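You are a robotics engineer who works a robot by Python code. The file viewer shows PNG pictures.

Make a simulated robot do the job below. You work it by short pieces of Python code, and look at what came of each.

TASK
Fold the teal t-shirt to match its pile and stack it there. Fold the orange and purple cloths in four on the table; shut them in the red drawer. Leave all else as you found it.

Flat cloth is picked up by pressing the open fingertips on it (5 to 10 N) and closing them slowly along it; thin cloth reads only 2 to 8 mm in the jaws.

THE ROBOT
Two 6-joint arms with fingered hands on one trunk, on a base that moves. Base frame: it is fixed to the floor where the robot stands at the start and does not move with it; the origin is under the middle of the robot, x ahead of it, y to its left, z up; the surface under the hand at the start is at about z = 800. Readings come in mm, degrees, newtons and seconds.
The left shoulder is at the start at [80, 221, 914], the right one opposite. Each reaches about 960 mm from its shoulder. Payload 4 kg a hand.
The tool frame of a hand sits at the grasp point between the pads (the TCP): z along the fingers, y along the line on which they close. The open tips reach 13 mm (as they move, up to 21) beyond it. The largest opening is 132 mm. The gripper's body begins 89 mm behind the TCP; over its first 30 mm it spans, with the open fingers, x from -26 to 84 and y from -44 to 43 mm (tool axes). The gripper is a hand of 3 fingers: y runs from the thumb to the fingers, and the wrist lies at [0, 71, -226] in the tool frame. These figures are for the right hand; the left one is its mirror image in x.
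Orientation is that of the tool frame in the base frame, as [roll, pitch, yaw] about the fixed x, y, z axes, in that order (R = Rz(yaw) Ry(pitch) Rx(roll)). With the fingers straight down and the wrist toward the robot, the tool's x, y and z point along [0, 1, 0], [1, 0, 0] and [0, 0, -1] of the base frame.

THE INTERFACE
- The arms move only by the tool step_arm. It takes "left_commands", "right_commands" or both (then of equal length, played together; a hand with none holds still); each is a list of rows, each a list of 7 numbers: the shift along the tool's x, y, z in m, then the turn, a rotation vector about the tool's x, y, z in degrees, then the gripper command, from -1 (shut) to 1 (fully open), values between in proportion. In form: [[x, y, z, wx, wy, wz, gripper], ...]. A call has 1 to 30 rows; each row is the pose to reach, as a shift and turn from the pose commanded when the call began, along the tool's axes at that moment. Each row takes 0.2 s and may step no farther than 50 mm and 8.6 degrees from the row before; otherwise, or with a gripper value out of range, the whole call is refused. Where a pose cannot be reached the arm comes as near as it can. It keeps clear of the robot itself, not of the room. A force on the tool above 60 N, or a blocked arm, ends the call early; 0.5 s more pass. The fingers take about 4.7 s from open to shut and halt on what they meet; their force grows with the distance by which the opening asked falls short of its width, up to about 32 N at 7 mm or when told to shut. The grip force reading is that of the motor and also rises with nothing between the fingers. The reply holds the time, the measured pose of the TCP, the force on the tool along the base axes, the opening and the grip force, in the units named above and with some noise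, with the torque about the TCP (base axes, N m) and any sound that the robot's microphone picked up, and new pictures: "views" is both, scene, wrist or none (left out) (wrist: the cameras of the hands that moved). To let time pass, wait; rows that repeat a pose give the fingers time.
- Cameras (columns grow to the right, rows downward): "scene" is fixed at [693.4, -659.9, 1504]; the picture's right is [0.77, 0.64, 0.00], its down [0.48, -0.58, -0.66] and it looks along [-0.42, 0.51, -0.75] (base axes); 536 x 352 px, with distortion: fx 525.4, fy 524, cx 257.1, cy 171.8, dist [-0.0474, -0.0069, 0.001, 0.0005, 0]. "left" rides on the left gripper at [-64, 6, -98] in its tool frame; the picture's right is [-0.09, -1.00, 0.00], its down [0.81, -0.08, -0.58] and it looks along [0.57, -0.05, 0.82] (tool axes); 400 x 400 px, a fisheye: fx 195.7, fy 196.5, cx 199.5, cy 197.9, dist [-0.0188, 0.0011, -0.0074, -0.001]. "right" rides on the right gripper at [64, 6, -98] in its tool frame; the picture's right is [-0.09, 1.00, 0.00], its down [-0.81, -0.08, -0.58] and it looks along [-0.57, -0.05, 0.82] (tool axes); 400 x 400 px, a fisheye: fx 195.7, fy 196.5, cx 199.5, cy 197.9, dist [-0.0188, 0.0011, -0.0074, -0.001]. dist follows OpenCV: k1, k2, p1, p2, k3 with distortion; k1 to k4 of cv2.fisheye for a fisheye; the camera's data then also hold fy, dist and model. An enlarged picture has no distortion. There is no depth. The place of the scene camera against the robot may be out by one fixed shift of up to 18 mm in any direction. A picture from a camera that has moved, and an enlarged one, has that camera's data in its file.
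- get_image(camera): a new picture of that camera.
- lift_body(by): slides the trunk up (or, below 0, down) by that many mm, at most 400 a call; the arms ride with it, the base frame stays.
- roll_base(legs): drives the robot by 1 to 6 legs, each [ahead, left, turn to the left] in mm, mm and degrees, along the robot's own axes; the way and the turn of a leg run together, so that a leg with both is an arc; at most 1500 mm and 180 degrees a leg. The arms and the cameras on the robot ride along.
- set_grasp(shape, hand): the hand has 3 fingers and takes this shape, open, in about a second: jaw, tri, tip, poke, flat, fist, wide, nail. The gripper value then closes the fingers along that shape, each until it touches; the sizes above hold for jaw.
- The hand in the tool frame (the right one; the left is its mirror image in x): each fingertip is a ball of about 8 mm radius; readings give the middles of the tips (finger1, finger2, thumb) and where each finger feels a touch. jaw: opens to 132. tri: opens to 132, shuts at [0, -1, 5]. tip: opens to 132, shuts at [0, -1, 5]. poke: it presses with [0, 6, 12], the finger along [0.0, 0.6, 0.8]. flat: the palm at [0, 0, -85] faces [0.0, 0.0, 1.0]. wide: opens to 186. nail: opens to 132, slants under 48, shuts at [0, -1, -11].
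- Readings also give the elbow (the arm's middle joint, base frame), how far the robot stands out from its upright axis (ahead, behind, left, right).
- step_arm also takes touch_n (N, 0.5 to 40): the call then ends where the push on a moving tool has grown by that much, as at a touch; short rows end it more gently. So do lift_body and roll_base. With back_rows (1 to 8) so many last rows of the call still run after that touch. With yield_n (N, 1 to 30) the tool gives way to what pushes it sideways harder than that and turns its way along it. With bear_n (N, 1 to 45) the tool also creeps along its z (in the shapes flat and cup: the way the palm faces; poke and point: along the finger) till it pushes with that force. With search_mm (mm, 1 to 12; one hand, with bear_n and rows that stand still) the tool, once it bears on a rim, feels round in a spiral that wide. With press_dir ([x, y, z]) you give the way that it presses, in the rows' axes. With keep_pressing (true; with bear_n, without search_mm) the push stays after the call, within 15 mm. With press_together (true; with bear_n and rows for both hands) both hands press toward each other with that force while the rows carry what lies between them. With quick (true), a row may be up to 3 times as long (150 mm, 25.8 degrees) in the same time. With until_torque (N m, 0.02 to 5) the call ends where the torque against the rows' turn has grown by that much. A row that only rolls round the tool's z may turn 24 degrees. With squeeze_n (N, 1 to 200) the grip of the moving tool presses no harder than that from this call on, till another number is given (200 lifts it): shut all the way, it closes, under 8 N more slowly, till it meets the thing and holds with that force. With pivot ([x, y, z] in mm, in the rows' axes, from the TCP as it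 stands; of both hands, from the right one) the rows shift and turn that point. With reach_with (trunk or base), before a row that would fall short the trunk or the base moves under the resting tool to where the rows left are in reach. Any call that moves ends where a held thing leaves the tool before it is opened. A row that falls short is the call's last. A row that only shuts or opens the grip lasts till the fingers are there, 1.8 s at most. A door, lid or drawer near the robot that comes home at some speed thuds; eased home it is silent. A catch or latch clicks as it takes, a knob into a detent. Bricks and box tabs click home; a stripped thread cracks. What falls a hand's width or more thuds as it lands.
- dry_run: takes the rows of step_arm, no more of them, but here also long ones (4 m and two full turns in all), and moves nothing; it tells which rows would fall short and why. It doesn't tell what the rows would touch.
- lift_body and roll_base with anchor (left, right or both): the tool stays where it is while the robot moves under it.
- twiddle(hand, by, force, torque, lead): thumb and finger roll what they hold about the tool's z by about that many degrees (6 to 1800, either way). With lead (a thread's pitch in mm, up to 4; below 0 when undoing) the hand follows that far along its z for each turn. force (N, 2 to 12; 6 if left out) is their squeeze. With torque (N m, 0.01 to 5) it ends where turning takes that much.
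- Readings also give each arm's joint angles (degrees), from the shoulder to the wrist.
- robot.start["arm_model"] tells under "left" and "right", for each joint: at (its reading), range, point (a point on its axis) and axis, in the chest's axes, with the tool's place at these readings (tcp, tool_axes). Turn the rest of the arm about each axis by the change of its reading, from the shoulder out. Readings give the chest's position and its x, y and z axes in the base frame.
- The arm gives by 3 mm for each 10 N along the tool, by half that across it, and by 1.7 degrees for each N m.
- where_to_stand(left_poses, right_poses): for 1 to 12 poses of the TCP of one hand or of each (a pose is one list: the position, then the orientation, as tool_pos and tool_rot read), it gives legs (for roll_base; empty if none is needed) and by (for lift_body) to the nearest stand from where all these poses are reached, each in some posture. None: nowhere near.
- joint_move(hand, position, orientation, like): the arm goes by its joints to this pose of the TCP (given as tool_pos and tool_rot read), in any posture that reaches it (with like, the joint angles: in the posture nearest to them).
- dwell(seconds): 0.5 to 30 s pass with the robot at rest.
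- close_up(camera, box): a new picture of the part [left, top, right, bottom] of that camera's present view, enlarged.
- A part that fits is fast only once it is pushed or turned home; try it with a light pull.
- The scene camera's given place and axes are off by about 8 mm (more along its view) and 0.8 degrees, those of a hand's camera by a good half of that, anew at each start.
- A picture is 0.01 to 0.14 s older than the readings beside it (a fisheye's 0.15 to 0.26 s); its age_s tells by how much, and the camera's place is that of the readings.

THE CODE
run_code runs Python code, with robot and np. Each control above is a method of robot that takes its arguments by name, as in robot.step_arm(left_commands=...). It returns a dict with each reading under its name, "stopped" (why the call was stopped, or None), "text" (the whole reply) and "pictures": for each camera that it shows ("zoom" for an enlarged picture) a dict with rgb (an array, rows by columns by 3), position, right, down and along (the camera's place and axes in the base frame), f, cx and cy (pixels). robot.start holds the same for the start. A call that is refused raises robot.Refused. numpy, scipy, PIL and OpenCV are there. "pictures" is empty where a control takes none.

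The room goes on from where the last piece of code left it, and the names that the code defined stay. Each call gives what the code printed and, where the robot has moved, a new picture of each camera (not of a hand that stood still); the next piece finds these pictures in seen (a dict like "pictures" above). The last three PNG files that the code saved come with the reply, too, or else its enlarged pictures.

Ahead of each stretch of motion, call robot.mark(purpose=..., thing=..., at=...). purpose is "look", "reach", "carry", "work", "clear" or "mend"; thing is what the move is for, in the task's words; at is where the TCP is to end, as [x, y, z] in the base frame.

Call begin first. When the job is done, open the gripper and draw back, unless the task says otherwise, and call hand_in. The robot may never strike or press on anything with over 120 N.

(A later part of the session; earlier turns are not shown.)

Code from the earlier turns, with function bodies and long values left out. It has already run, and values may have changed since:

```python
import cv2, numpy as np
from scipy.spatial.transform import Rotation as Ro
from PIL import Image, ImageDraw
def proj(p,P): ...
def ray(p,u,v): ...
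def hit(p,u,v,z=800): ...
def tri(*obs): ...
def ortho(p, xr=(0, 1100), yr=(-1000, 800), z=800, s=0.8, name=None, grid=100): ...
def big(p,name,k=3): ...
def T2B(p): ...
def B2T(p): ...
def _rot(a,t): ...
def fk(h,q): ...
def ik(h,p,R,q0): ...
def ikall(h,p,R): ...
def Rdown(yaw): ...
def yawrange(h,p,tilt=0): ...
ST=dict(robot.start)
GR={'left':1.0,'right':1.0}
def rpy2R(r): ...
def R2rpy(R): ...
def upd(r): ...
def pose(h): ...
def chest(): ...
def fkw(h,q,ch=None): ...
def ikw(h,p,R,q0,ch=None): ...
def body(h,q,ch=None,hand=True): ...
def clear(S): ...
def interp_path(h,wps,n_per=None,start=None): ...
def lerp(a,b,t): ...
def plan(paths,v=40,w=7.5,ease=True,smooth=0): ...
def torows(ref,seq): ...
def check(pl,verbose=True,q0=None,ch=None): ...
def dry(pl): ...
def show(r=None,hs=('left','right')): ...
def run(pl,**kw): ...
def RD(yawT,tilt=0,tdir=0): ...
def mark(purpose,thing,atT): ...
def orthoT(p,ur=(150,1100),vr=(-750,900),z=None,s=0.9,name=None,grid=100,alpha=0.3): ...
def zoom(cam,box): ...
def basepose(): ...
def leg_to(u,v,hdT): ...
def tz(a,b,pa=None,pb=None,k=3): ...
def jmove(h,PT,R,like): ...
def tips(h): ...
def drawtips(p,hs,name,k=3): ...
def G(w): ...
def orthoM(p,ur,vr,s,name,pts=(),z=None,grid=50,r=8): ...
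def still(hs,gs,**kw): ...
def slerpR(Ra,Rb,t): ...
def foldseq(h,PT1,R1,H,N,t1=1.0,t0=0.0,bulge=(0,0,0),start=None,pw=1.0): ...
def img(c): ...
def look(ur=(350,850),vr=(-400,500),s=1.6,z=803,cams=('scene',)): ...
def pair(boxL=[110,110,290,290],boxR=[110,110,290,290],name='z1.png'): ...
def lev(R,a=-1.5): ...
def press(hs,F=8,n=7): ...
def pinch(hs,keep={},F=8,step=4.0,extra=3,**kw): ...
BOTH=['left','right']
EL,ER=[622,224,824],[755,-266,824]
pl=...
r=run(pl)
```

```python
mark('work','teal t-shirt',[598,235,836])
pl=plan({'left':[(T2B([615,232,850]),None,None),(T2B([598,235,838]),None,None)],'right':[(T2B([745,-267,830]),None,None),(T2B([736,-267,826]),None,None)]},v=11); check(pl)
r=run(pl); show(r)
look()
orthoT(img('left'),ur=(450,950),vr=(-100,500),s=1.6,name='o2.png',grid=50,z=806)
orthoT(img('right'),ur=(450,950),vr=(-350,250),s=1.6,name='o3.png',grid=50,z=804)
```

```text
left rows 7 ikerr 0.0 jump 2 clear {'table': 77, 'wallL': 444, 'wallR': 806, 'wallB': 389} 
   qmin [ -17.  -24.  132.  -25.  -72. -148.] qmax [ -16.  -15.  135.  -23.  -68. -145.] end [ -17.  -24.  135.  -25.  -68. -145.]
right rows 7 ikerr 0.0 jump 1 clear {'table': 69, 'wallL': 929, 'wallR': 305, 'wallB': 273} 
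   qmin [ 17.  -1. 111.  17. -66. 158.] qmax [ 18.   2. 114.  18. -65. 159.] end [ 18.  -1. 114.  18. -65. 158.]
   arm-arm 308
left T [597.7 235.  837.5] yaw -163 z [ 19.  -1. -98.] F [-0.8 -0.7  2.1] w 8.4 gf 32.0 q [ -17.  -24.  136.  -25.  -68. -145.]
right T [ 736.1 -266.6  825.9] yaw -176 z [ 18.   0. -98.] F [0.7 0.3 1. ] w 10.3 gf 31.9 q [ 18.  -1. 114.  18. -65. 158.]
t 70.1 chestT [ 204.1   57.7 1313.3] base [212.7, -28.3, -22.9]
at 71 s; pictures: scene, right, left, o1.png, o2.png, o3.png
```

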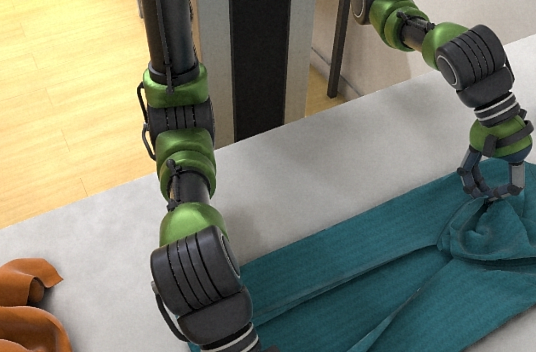

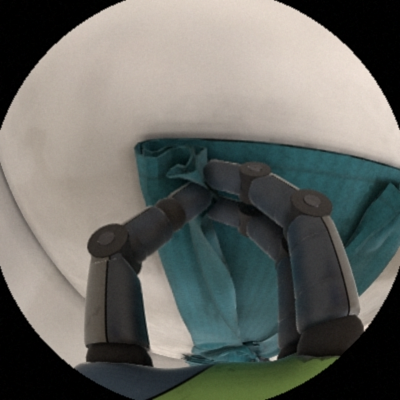

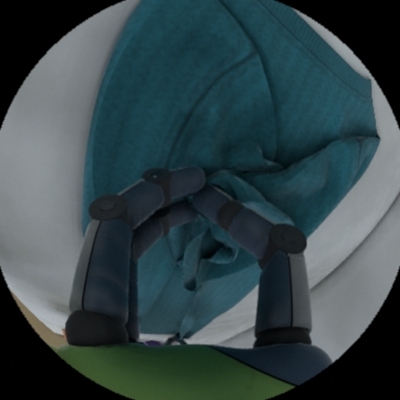

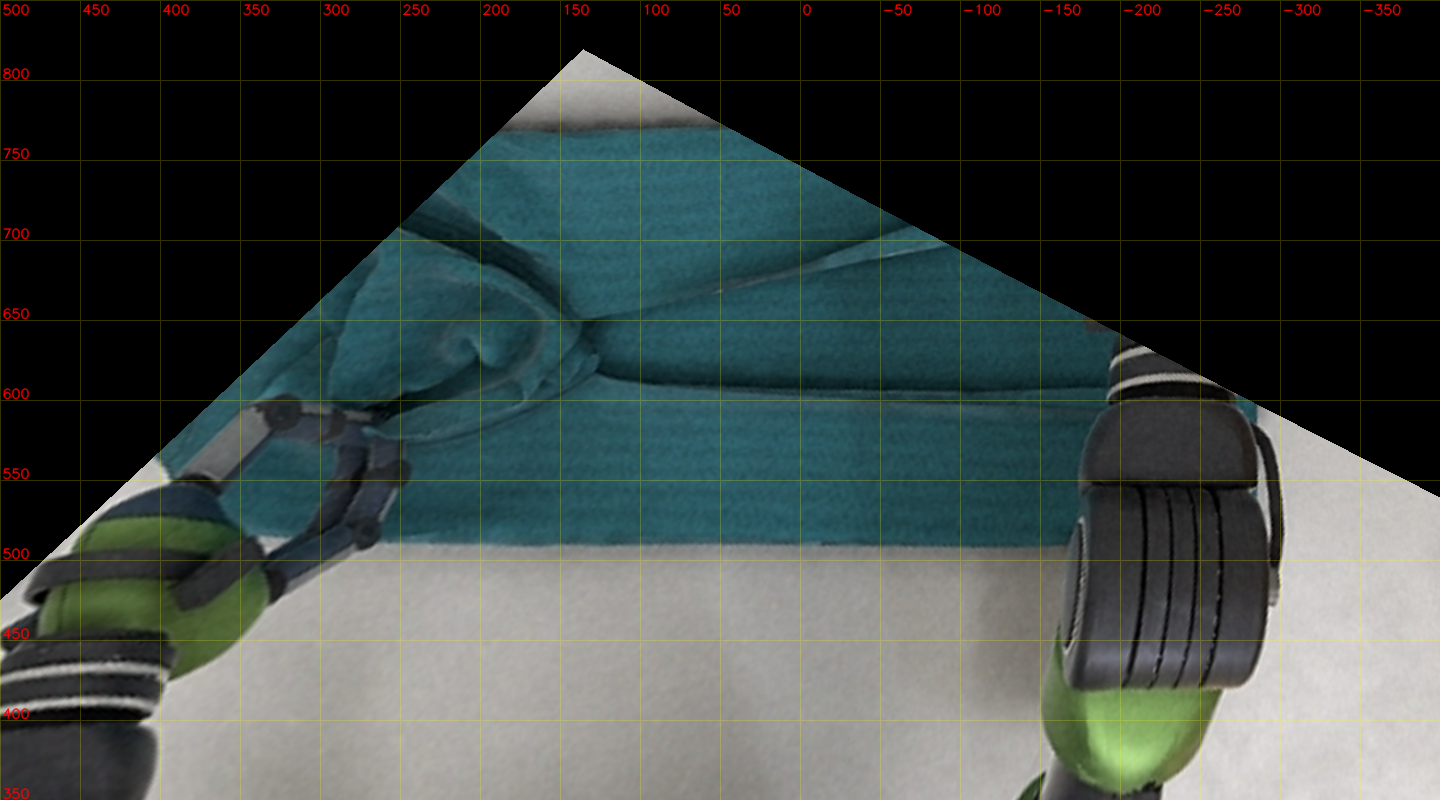

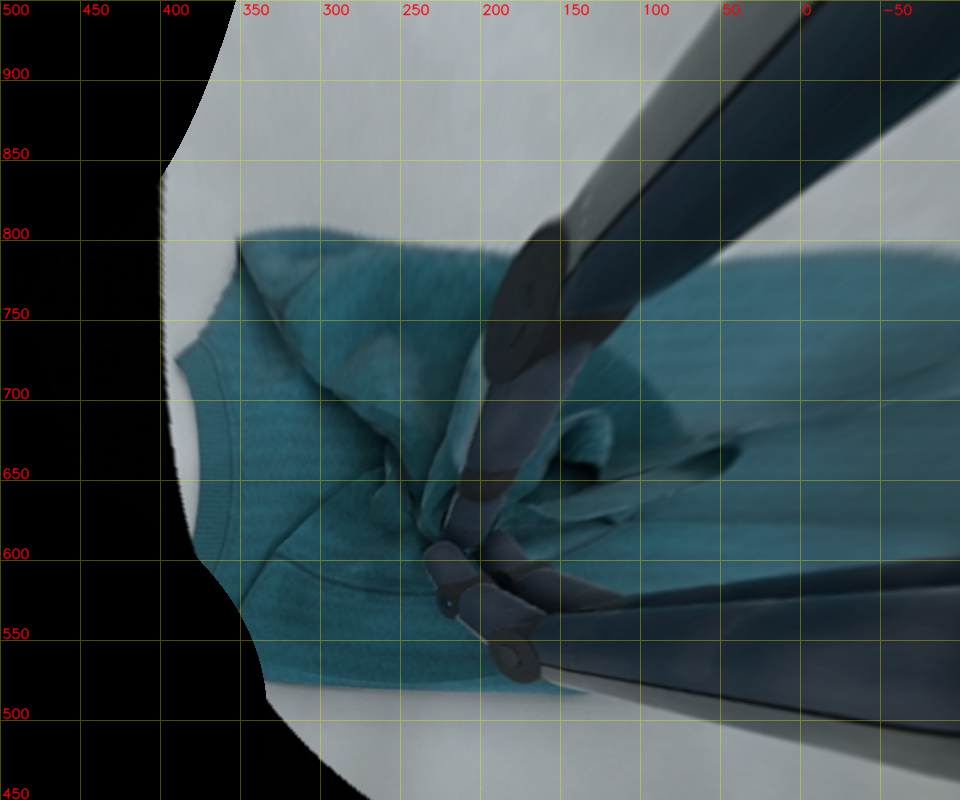

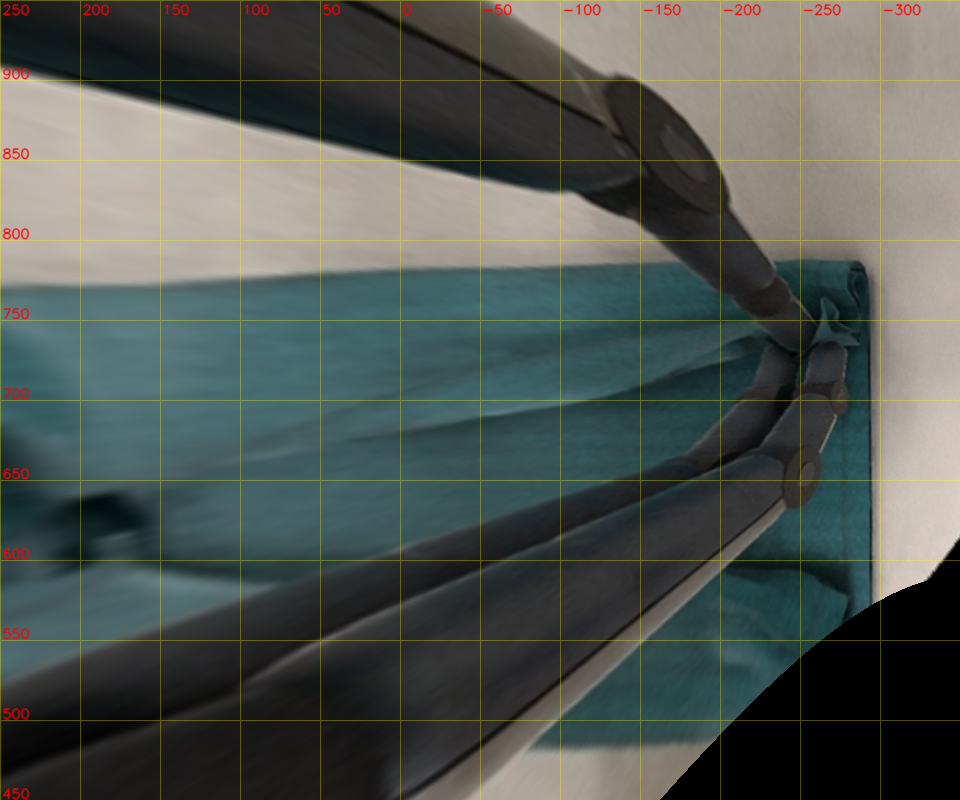

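```python
mark('clear','teal t-shirt',[560,232,900])
pl=plan({'left':[(T2B([597,232,829]),RD(-163,6,0),-1)],'right':[(T2B([736,-267,822]),RD(-176,6,0),-1)]},v=8,ease=False)
a={'left':(T2B([579,227,829]),RD(-163),G(36)),'right':(T2B([718,-268,823]),RD(-176),G(36))}
b={'left':(T2B([556,227,842]),RD(-163),G(36)),'right':(T2B([698,-268,836]),RD(-176),G(36))}
c={'left':(T2B([570,232,910]),RD(-160),G(36)),'right':(T2B([680,-268,905]),RD(-172),G(36))}
for h in pl:
    s=pl[h][-1]; pl[h]+=[lerp(s,a[h],t) for t in np.linspace(0,1,8)[1:]]+[lerp(a[h],b[h],t) for t in (1/3,2/3,1)]+[lerp(b[h],c[h],t) for t in (.25,.6,.88,1)]
check(pl)
r=run(pl); show(r)
look()
orthoT(img('left'),ur=(450,950),vr=(-100,500),s=1.6,name='o2.png',grid=50,z=806)
orthoT(img('right'),ur=(450,950),vr=(-350,250),s=1.6,name='o3.png',grid=50,z=804)
```

```text
left rows 16 ikerr 0.0 jump 5 clear {'table': 74, 'wallL': 443, 'wallR': 806, 'wallB': 426} 
   qmin [ -19.  -22.  133.  -24.  -97. -152.] qmax [ -17.  -13.  144.  -22.  -71. -146.] end [ -18.  -13.  144.  -23.  -97. -152.]
right rows 16 ikerr 0.0 jump 5 clear {'table': 70, 'wallL': 931, 'wallR': 304, 'wallB': 287} 
   qmin [ 17.   0. 112.  14. -93. 159.] qmax [ 19.   3. 126.  17. -68. 161.] end [ 19.   3. 126.  17. -93. 159.]
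   arm-arm 303
left T [569.5 231.8 910.3] yaw -160 z [   0.   -0. -100.] F [-0.8 -0.1  1. ] w 36.1 gf 0.0 q [ -18.  -14.  145.  -24.  -97. -152.]
right T [ 679.7 -268.2  905.5] yaw -172 z [  -0.   -0. -100.] F [-0.3 -0.4 -0.1] w 35.9 gf 0.1 q [ 19.   3. 127.  17. -93. 159.]
t 74.3 chestT [ 204.4   57.5 1313.3] base [212.7, -28.3, -22.9]
at 74 s; pictures: scene, right, left, o1.png, o2.png, o3.png
```

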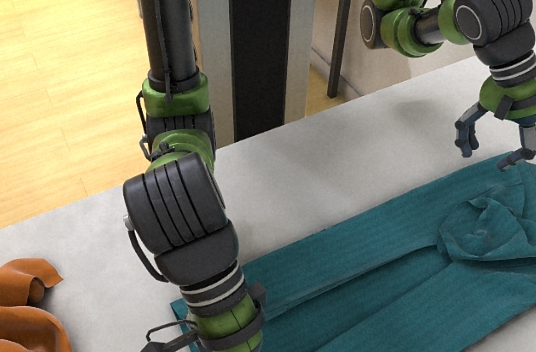

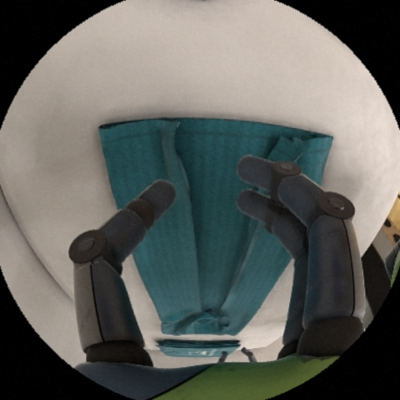

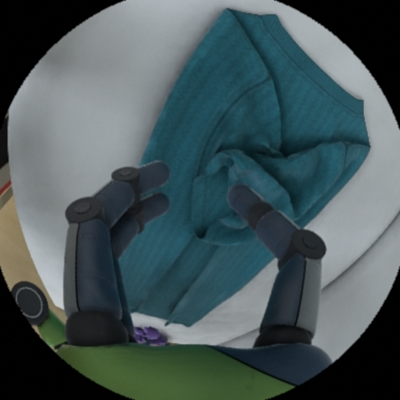

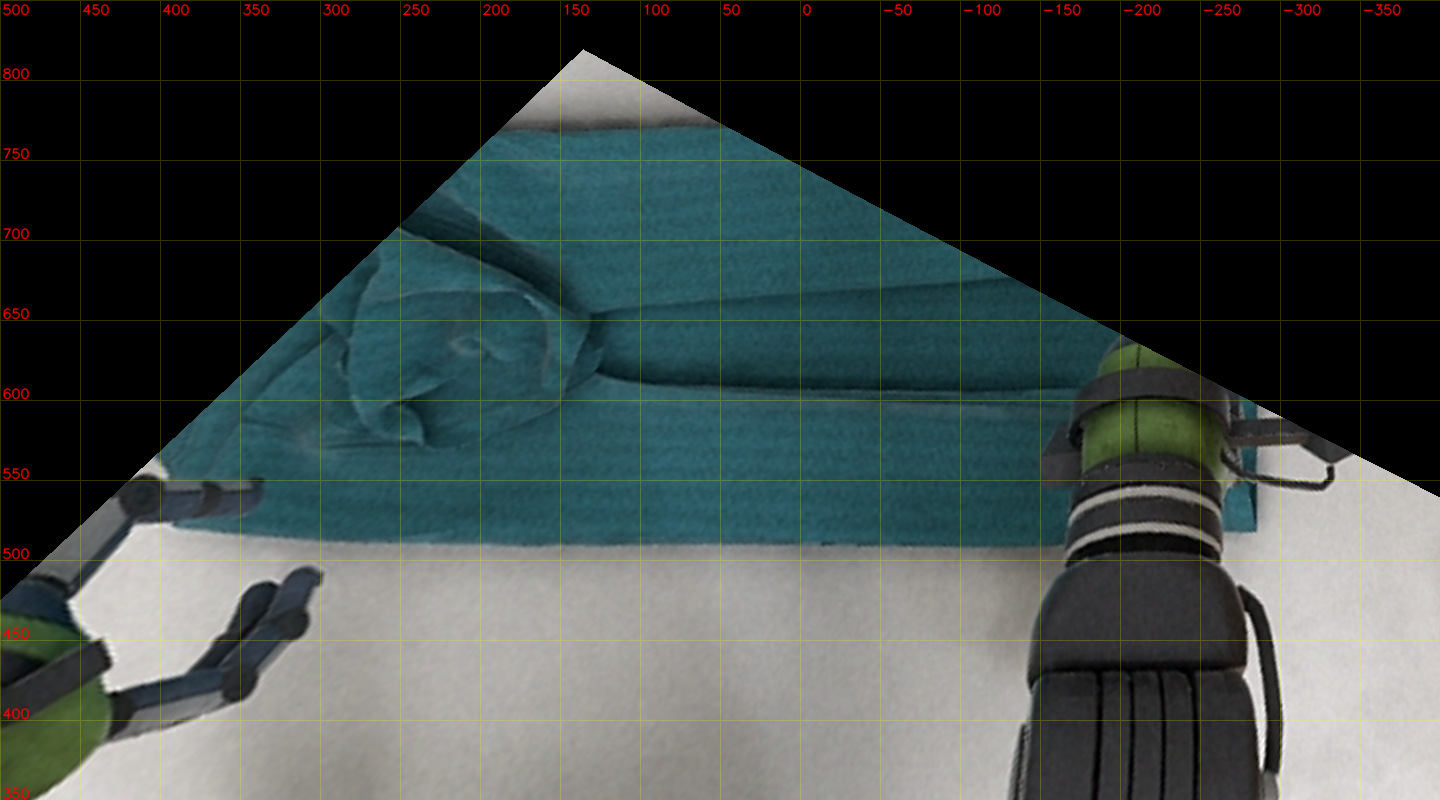

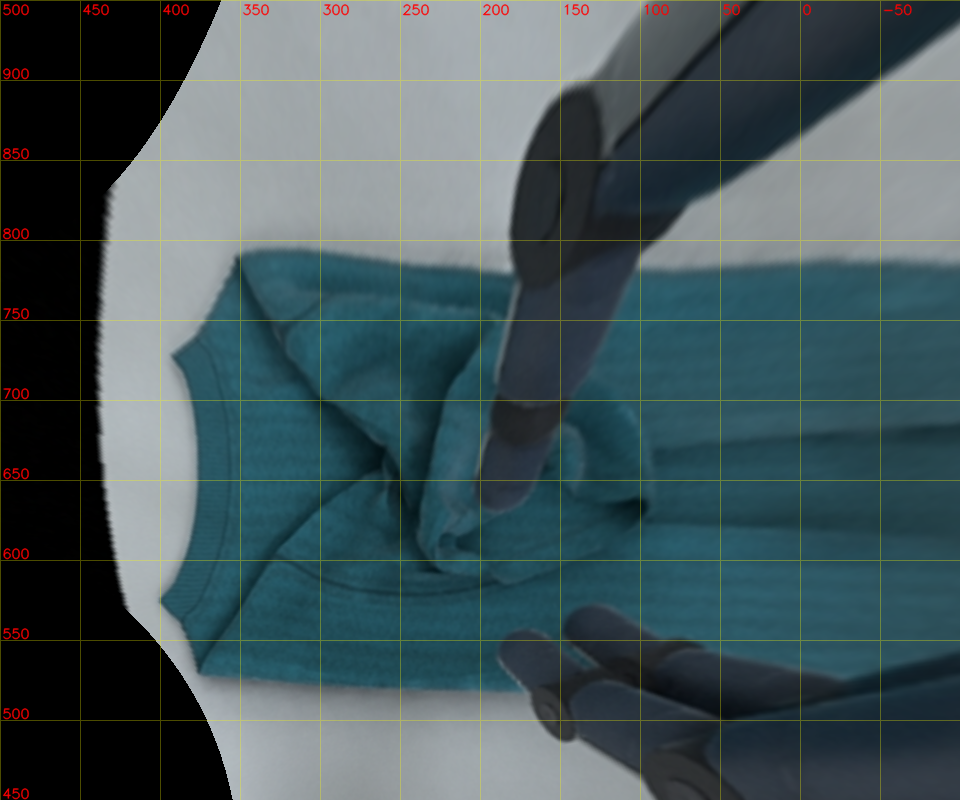

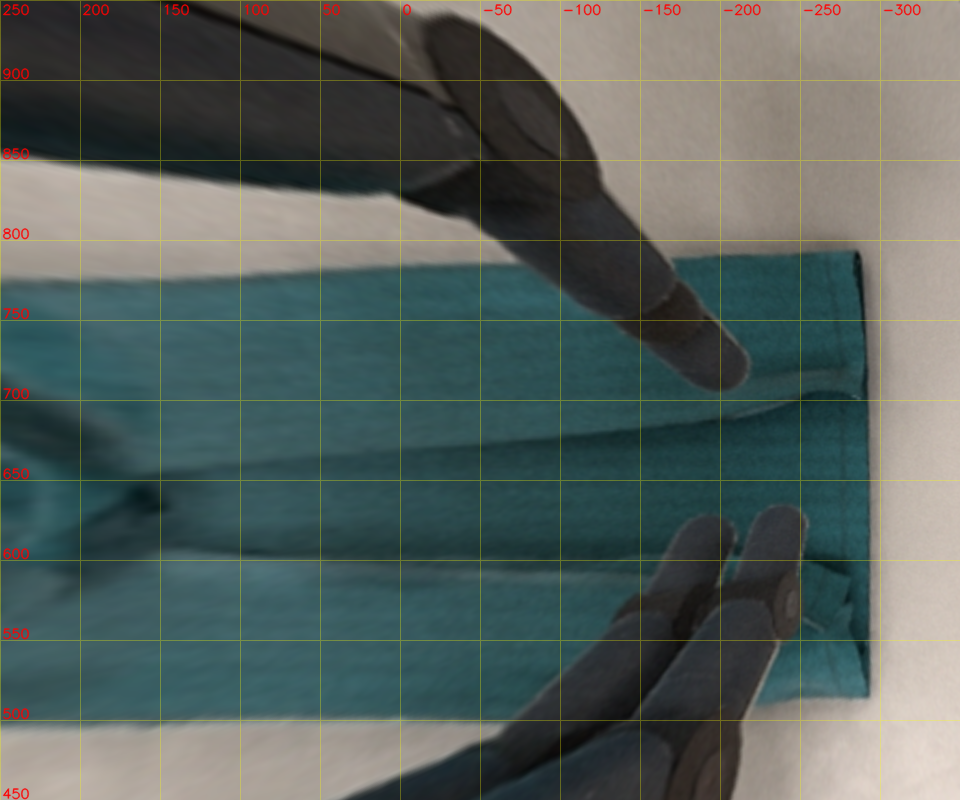

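```python
zs=zoom('scene',[410,150,536,290]); big(zs,'z1.png',2); print(zs['rgb'].shape)
zl=zoom('left',[170,100,340,270]); big(zl,'z2.png',3)
zr=zoom('right',[150,290,250,370]); big(zr,'z3.png',3)
```

```text
(351, 536, 3)
at 74 s; pictures: z1.png, z2.png, z3.png
```

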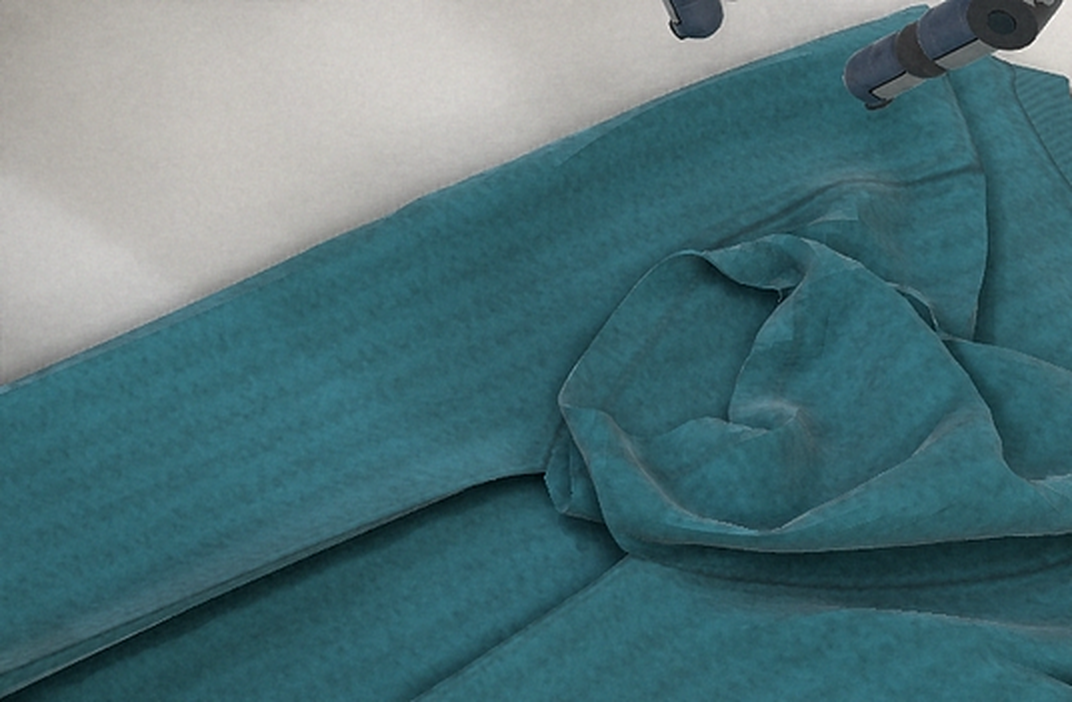

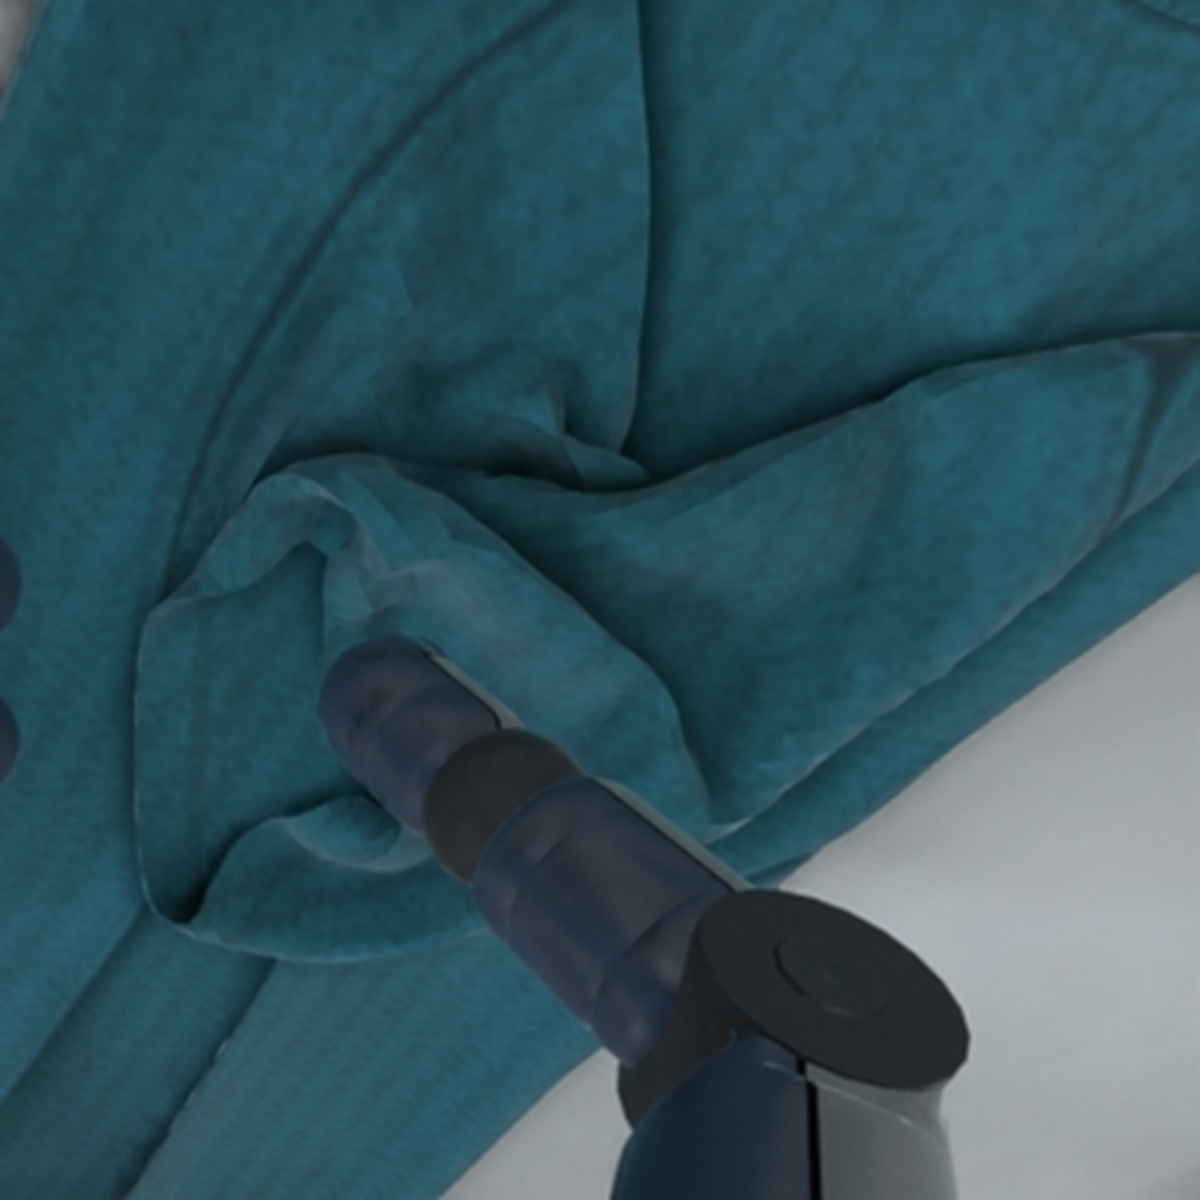

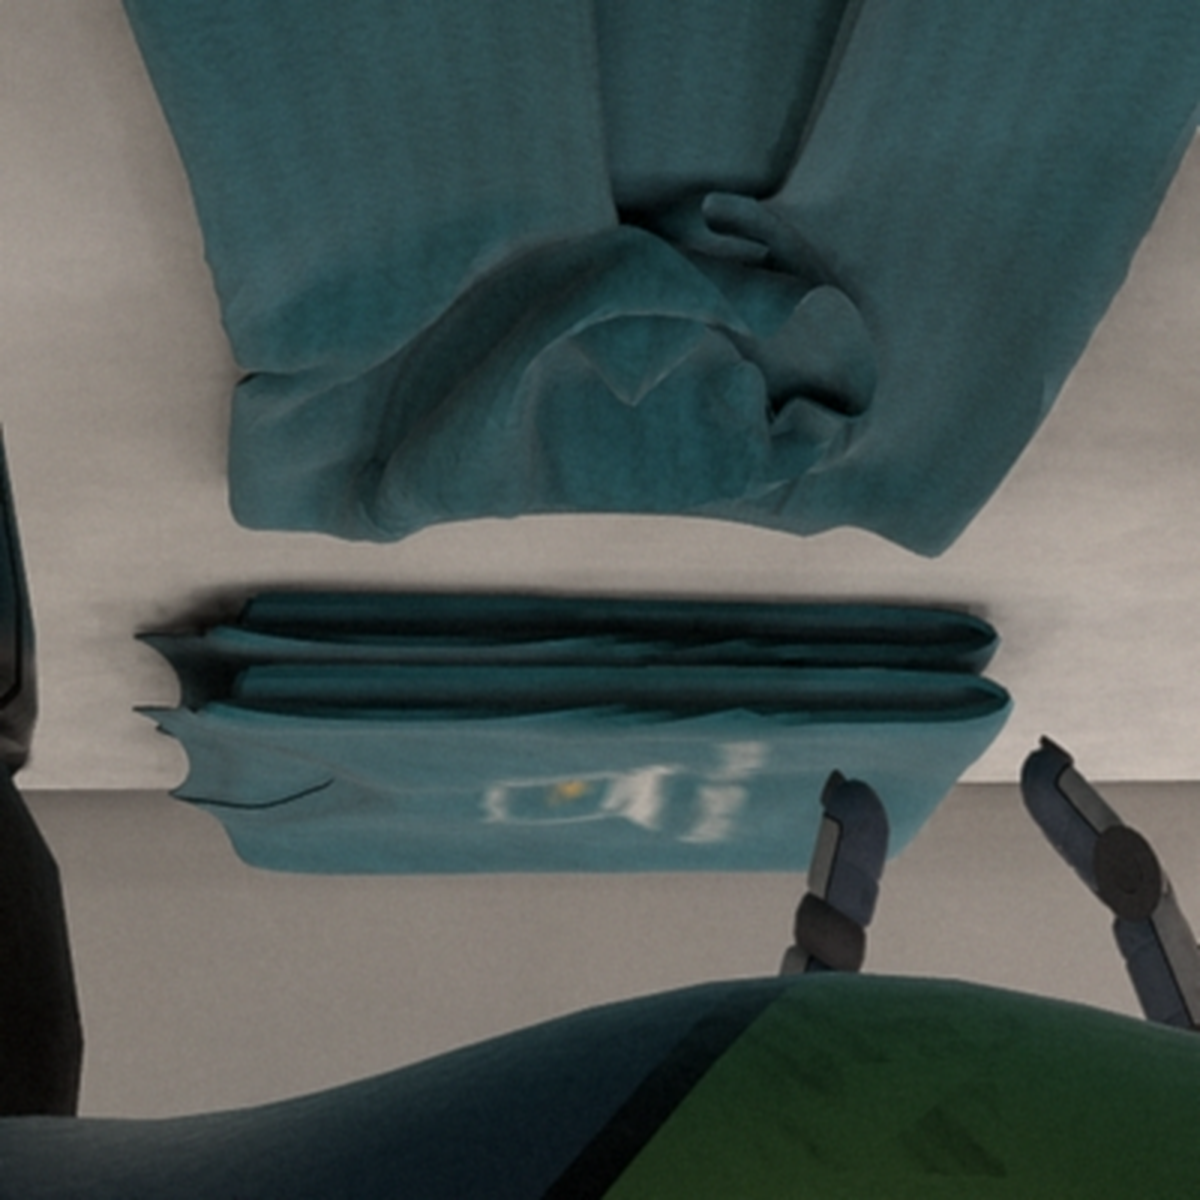

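```python
def epi(pa,uv,ka,pb,kb,zs_=(800,810,820,830,840,850)):
    out=[]
    for z in zs_:
        X=hit(pa,uv[0]/ka-.5+.5/ka,uv[1]/ka-.5+.5/ka,z); out.append((z,B2T(X)[:2],(proj(pb,X)+.5)*kb))
    return out
def epidraw(pa,pts,ka,pb,kb,name):
    im=np.array(Image.fromarray(pb['rgb']).resize((pb['rgb'].shape[1]*kb,pb['rgb'].shape[0]*kb),Image.LANCZOS))
    cols=[(255,255,0),(255,0,255),(255,120,0),(0,255,0),(255,255,255),(255,0,0)]
    for i,uv in enumerate(pts):
        e=epi(pa,uv,ka,pb,kb); print(i,uv,[(z,x.round()) for z,x,_ in e[::2]])
        for z,x,q in e:
            cv2.circle(im,tuple(q.round().astype(int)),3,cols[i%6],-1); cv2.putText(im,str(z-800),tuple((q+[5,0]).round().astype(int)),0,0.45,cols[i%6],1,cv2.LINE_AA)
    Image.fromarray(im).save(name)
pts=[(732,420),(562,403),(775,530),(955,420),(690,252),(800,270)]
epidraw(zs,pts,2,zr,3,'z1.png'); epidraw(zs,pts,2,zl,3,'z2.png')
```

```text
0 (732, 420) [(800, array([630., 199.])), (820, array([638., 183.])), (840, array([645., 168.]))]
1 (562, 403) [(800, array([599., 154.])), (820, array([608., 140.])), (840, array([616., 126.]))]
2 (775, 530) [(800, array([668., 181.])), (820, array([675., 166.])), (840, array([681., 152.]))]
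3 (955, 420) [(800, array([664., 263.])), (820, array([670., 246.])), (840, array([677., 229.]))]
4 (690, 252) [(800, array([570., 235.])), (820, array([579., 219.])), (840, array([589., 202.]))]
5 (800, 270) [(800, array([594., 263.])), (820, array([602., 246.])), (840, array([611., 229.]))]
0 (732, 420) [(800, array([630., 199.])), (820, array([638., 183.])), (840, array([645., 168.]))]
1 (562, 403) [(800, array([599., 154.])), (820, array([608., 140.])), (840, array([616., 126.]))]
2 (775, 530) [(800, array([668., 181.])), (820, array([675., 166.])), (840, array([681., 152.]))]
3 (955, 420) [(800, array([664., 263.])), (820, array([670., 246.])), (840, array([677., 229.]))]
4 (690, 252) [(800, array([570., 235.])), (820, array([579., 219.])), (840, array([589., 202.]))]
5 (800, 270) [(800, array([594., 263.])), (820, array([602., 246.])), (840, array([611., 229.]))]
at 74 s; pictures: z1.png, z2.png
```

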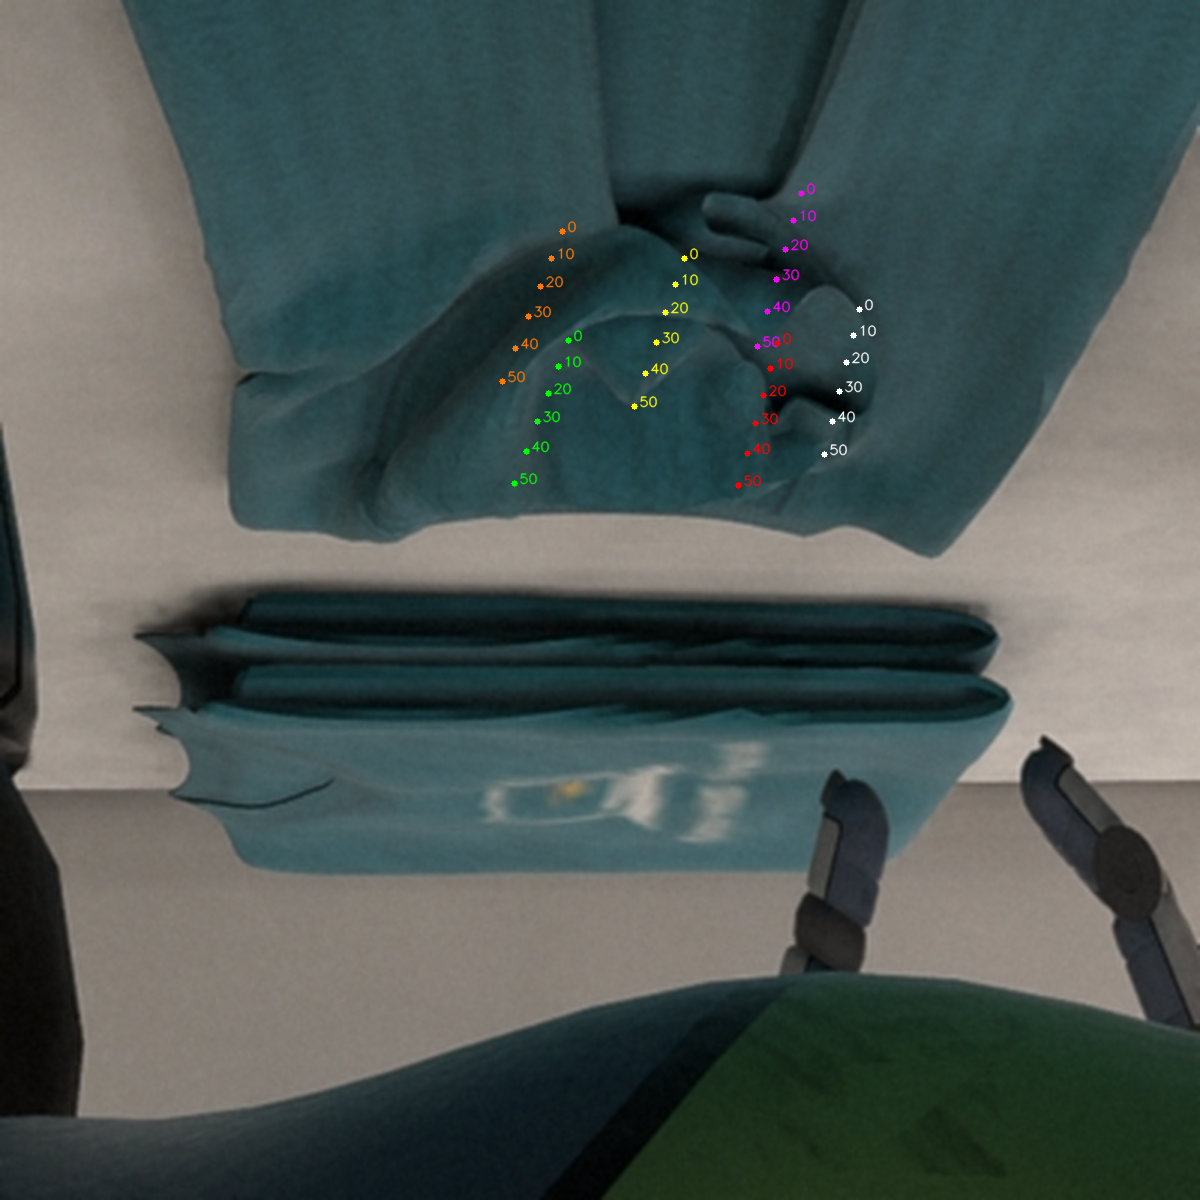

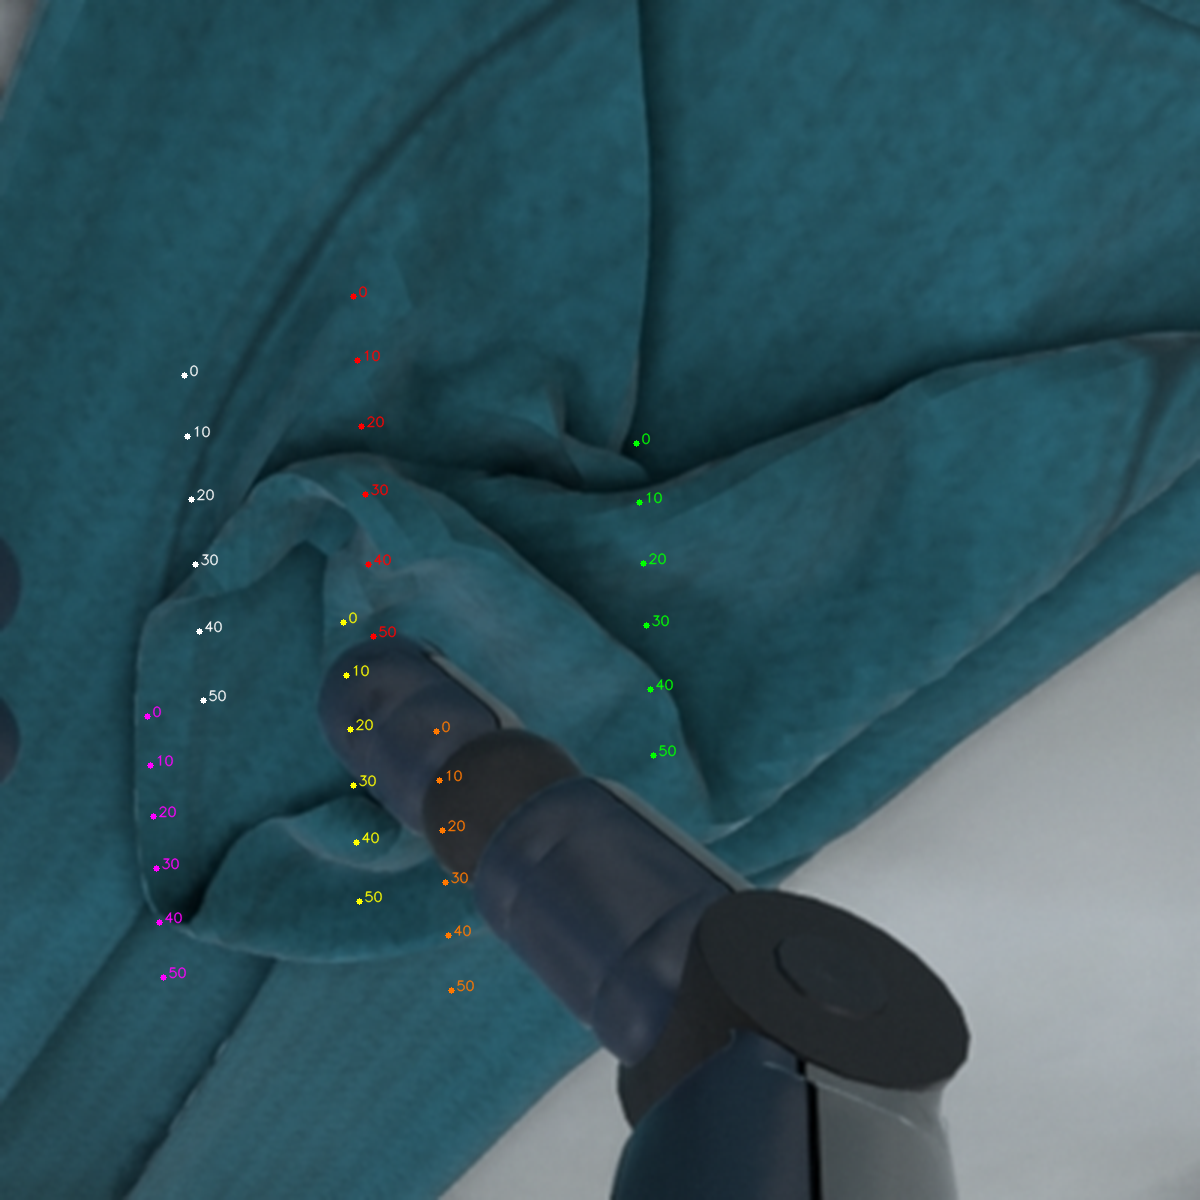

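```python
mark('mend','teal t-shirt',[650,172,840])
pl=plan({'left':[(T2B([645,174,885]),RD(-175),G(32)),(T2B([650,172,841]),RD(-176),G(32))]},v=25,smooth=1); check(pl)
r=run(pl); show(r,['left'])
big(zoom('scene',[410,150,536,290]),'z1.png',2); big(zoom('left',[110,110,290,290]),'z2.png',2); big(zoom('right',[150,290,250,370]),'z3.png',2)
```

```text
left rows 7 ikerr 0.0 jump 4 clear {'table': 68, 'wallL': 465, 'wallR': 767, 'wallB': 359} 
   qmin [ -21.  -12.  124.  -23.  -96. -159.] qmax [ -19.   -5.  142.  -16.  -82. -152.] end [ -21.   -6.  124.  -16.  -82. -158.]
left T [650.3 171.9 840.7] yaw -176 z [  -1.    0. -100.] F [-1.1 -0.6  1.4] w 31.9 gf 0.1 q [ -21.   -6.  125.  -16.  -82. -158.]
t 76.2 chestT [ 204.6   57.5 1313.3] base [212.7, -28.3, -22.9]
at 76 s; pictures: scene, left, z1.png, z2.png, z3.png
```

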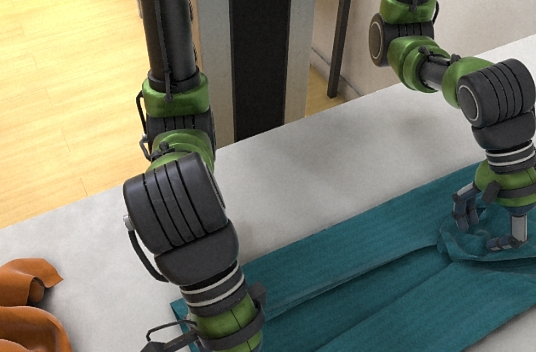

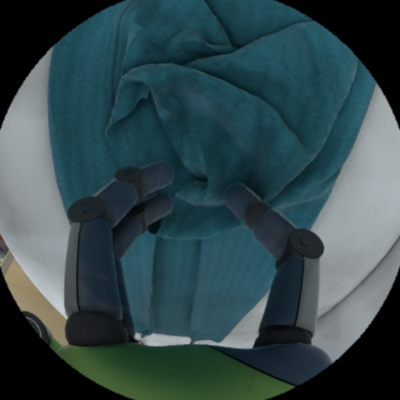

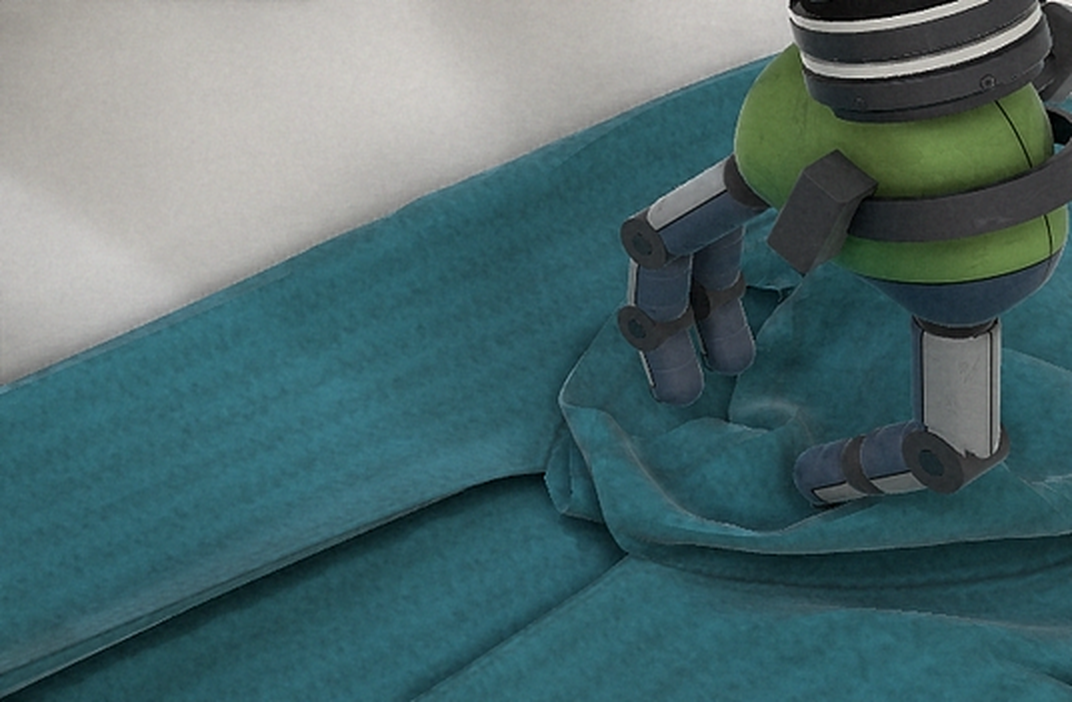

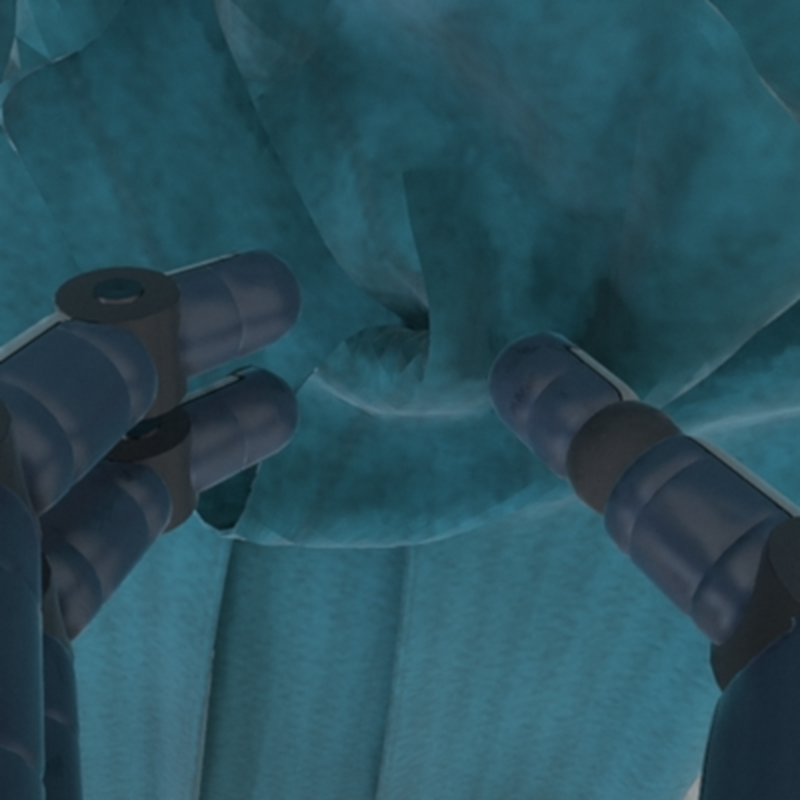

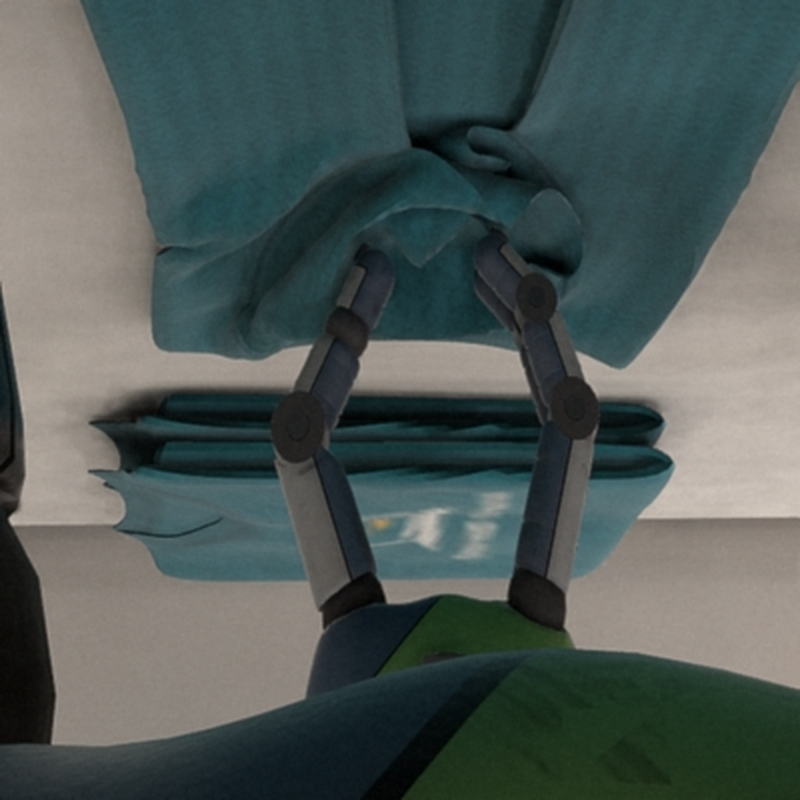

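```python
R=RD(-176)
seq=[(T2B([650,171,835]),R,G(32))]
for t in np.linspace(0,1,8)[1:]: seq.append((T2B([650-12*t,171,835]),R,G(32*(1-t))))
seq+=[seq[-1]]*2
mark('mend','teal t-shirt',[590,172,832])
r=run({'left':seq}); show(r,['left'])
pl=plan({'left':[(T2B([620,171,846]),R,None),(T2B([592,172,838]),R,None)]},v=12,smooth=1)
r=run(pl); show(r,['left'])
big(zoom('scene',[410,150,536,290]),'z1.png',2); big(zoom('left',[110,110,290,290]),'z2.png',2); big(zoom('right',[150,290,250,370]),'z3.png',2)
```

```text
left T [638.  171.4 835. ] yaw -176 z [   1.    0. -100.] F [-1.3  0.7  1.3] w 10.6 gf 32.2 q [ -22.   -8.  126.  -16.  -80. -157.]
t 78.3 chestT [ 204.5   57.5 1313.3] base [212.7, -28.3, -22.9]
left T [592.  171.7 838.2] yaw -176 z [  -0.   -0. -100.] F [-0.6 -0.1  1.1] w 10.6 gf 32.4 q [ -25.  -15.  132.  -18.  -82. -154.]
t 80.3 chestT [ 204.5   57.5 1313.3] base [212.7, -28.3, -22.9]
at 80 s; pictures: scene, left, z1.png, z2.png, z3.png
```

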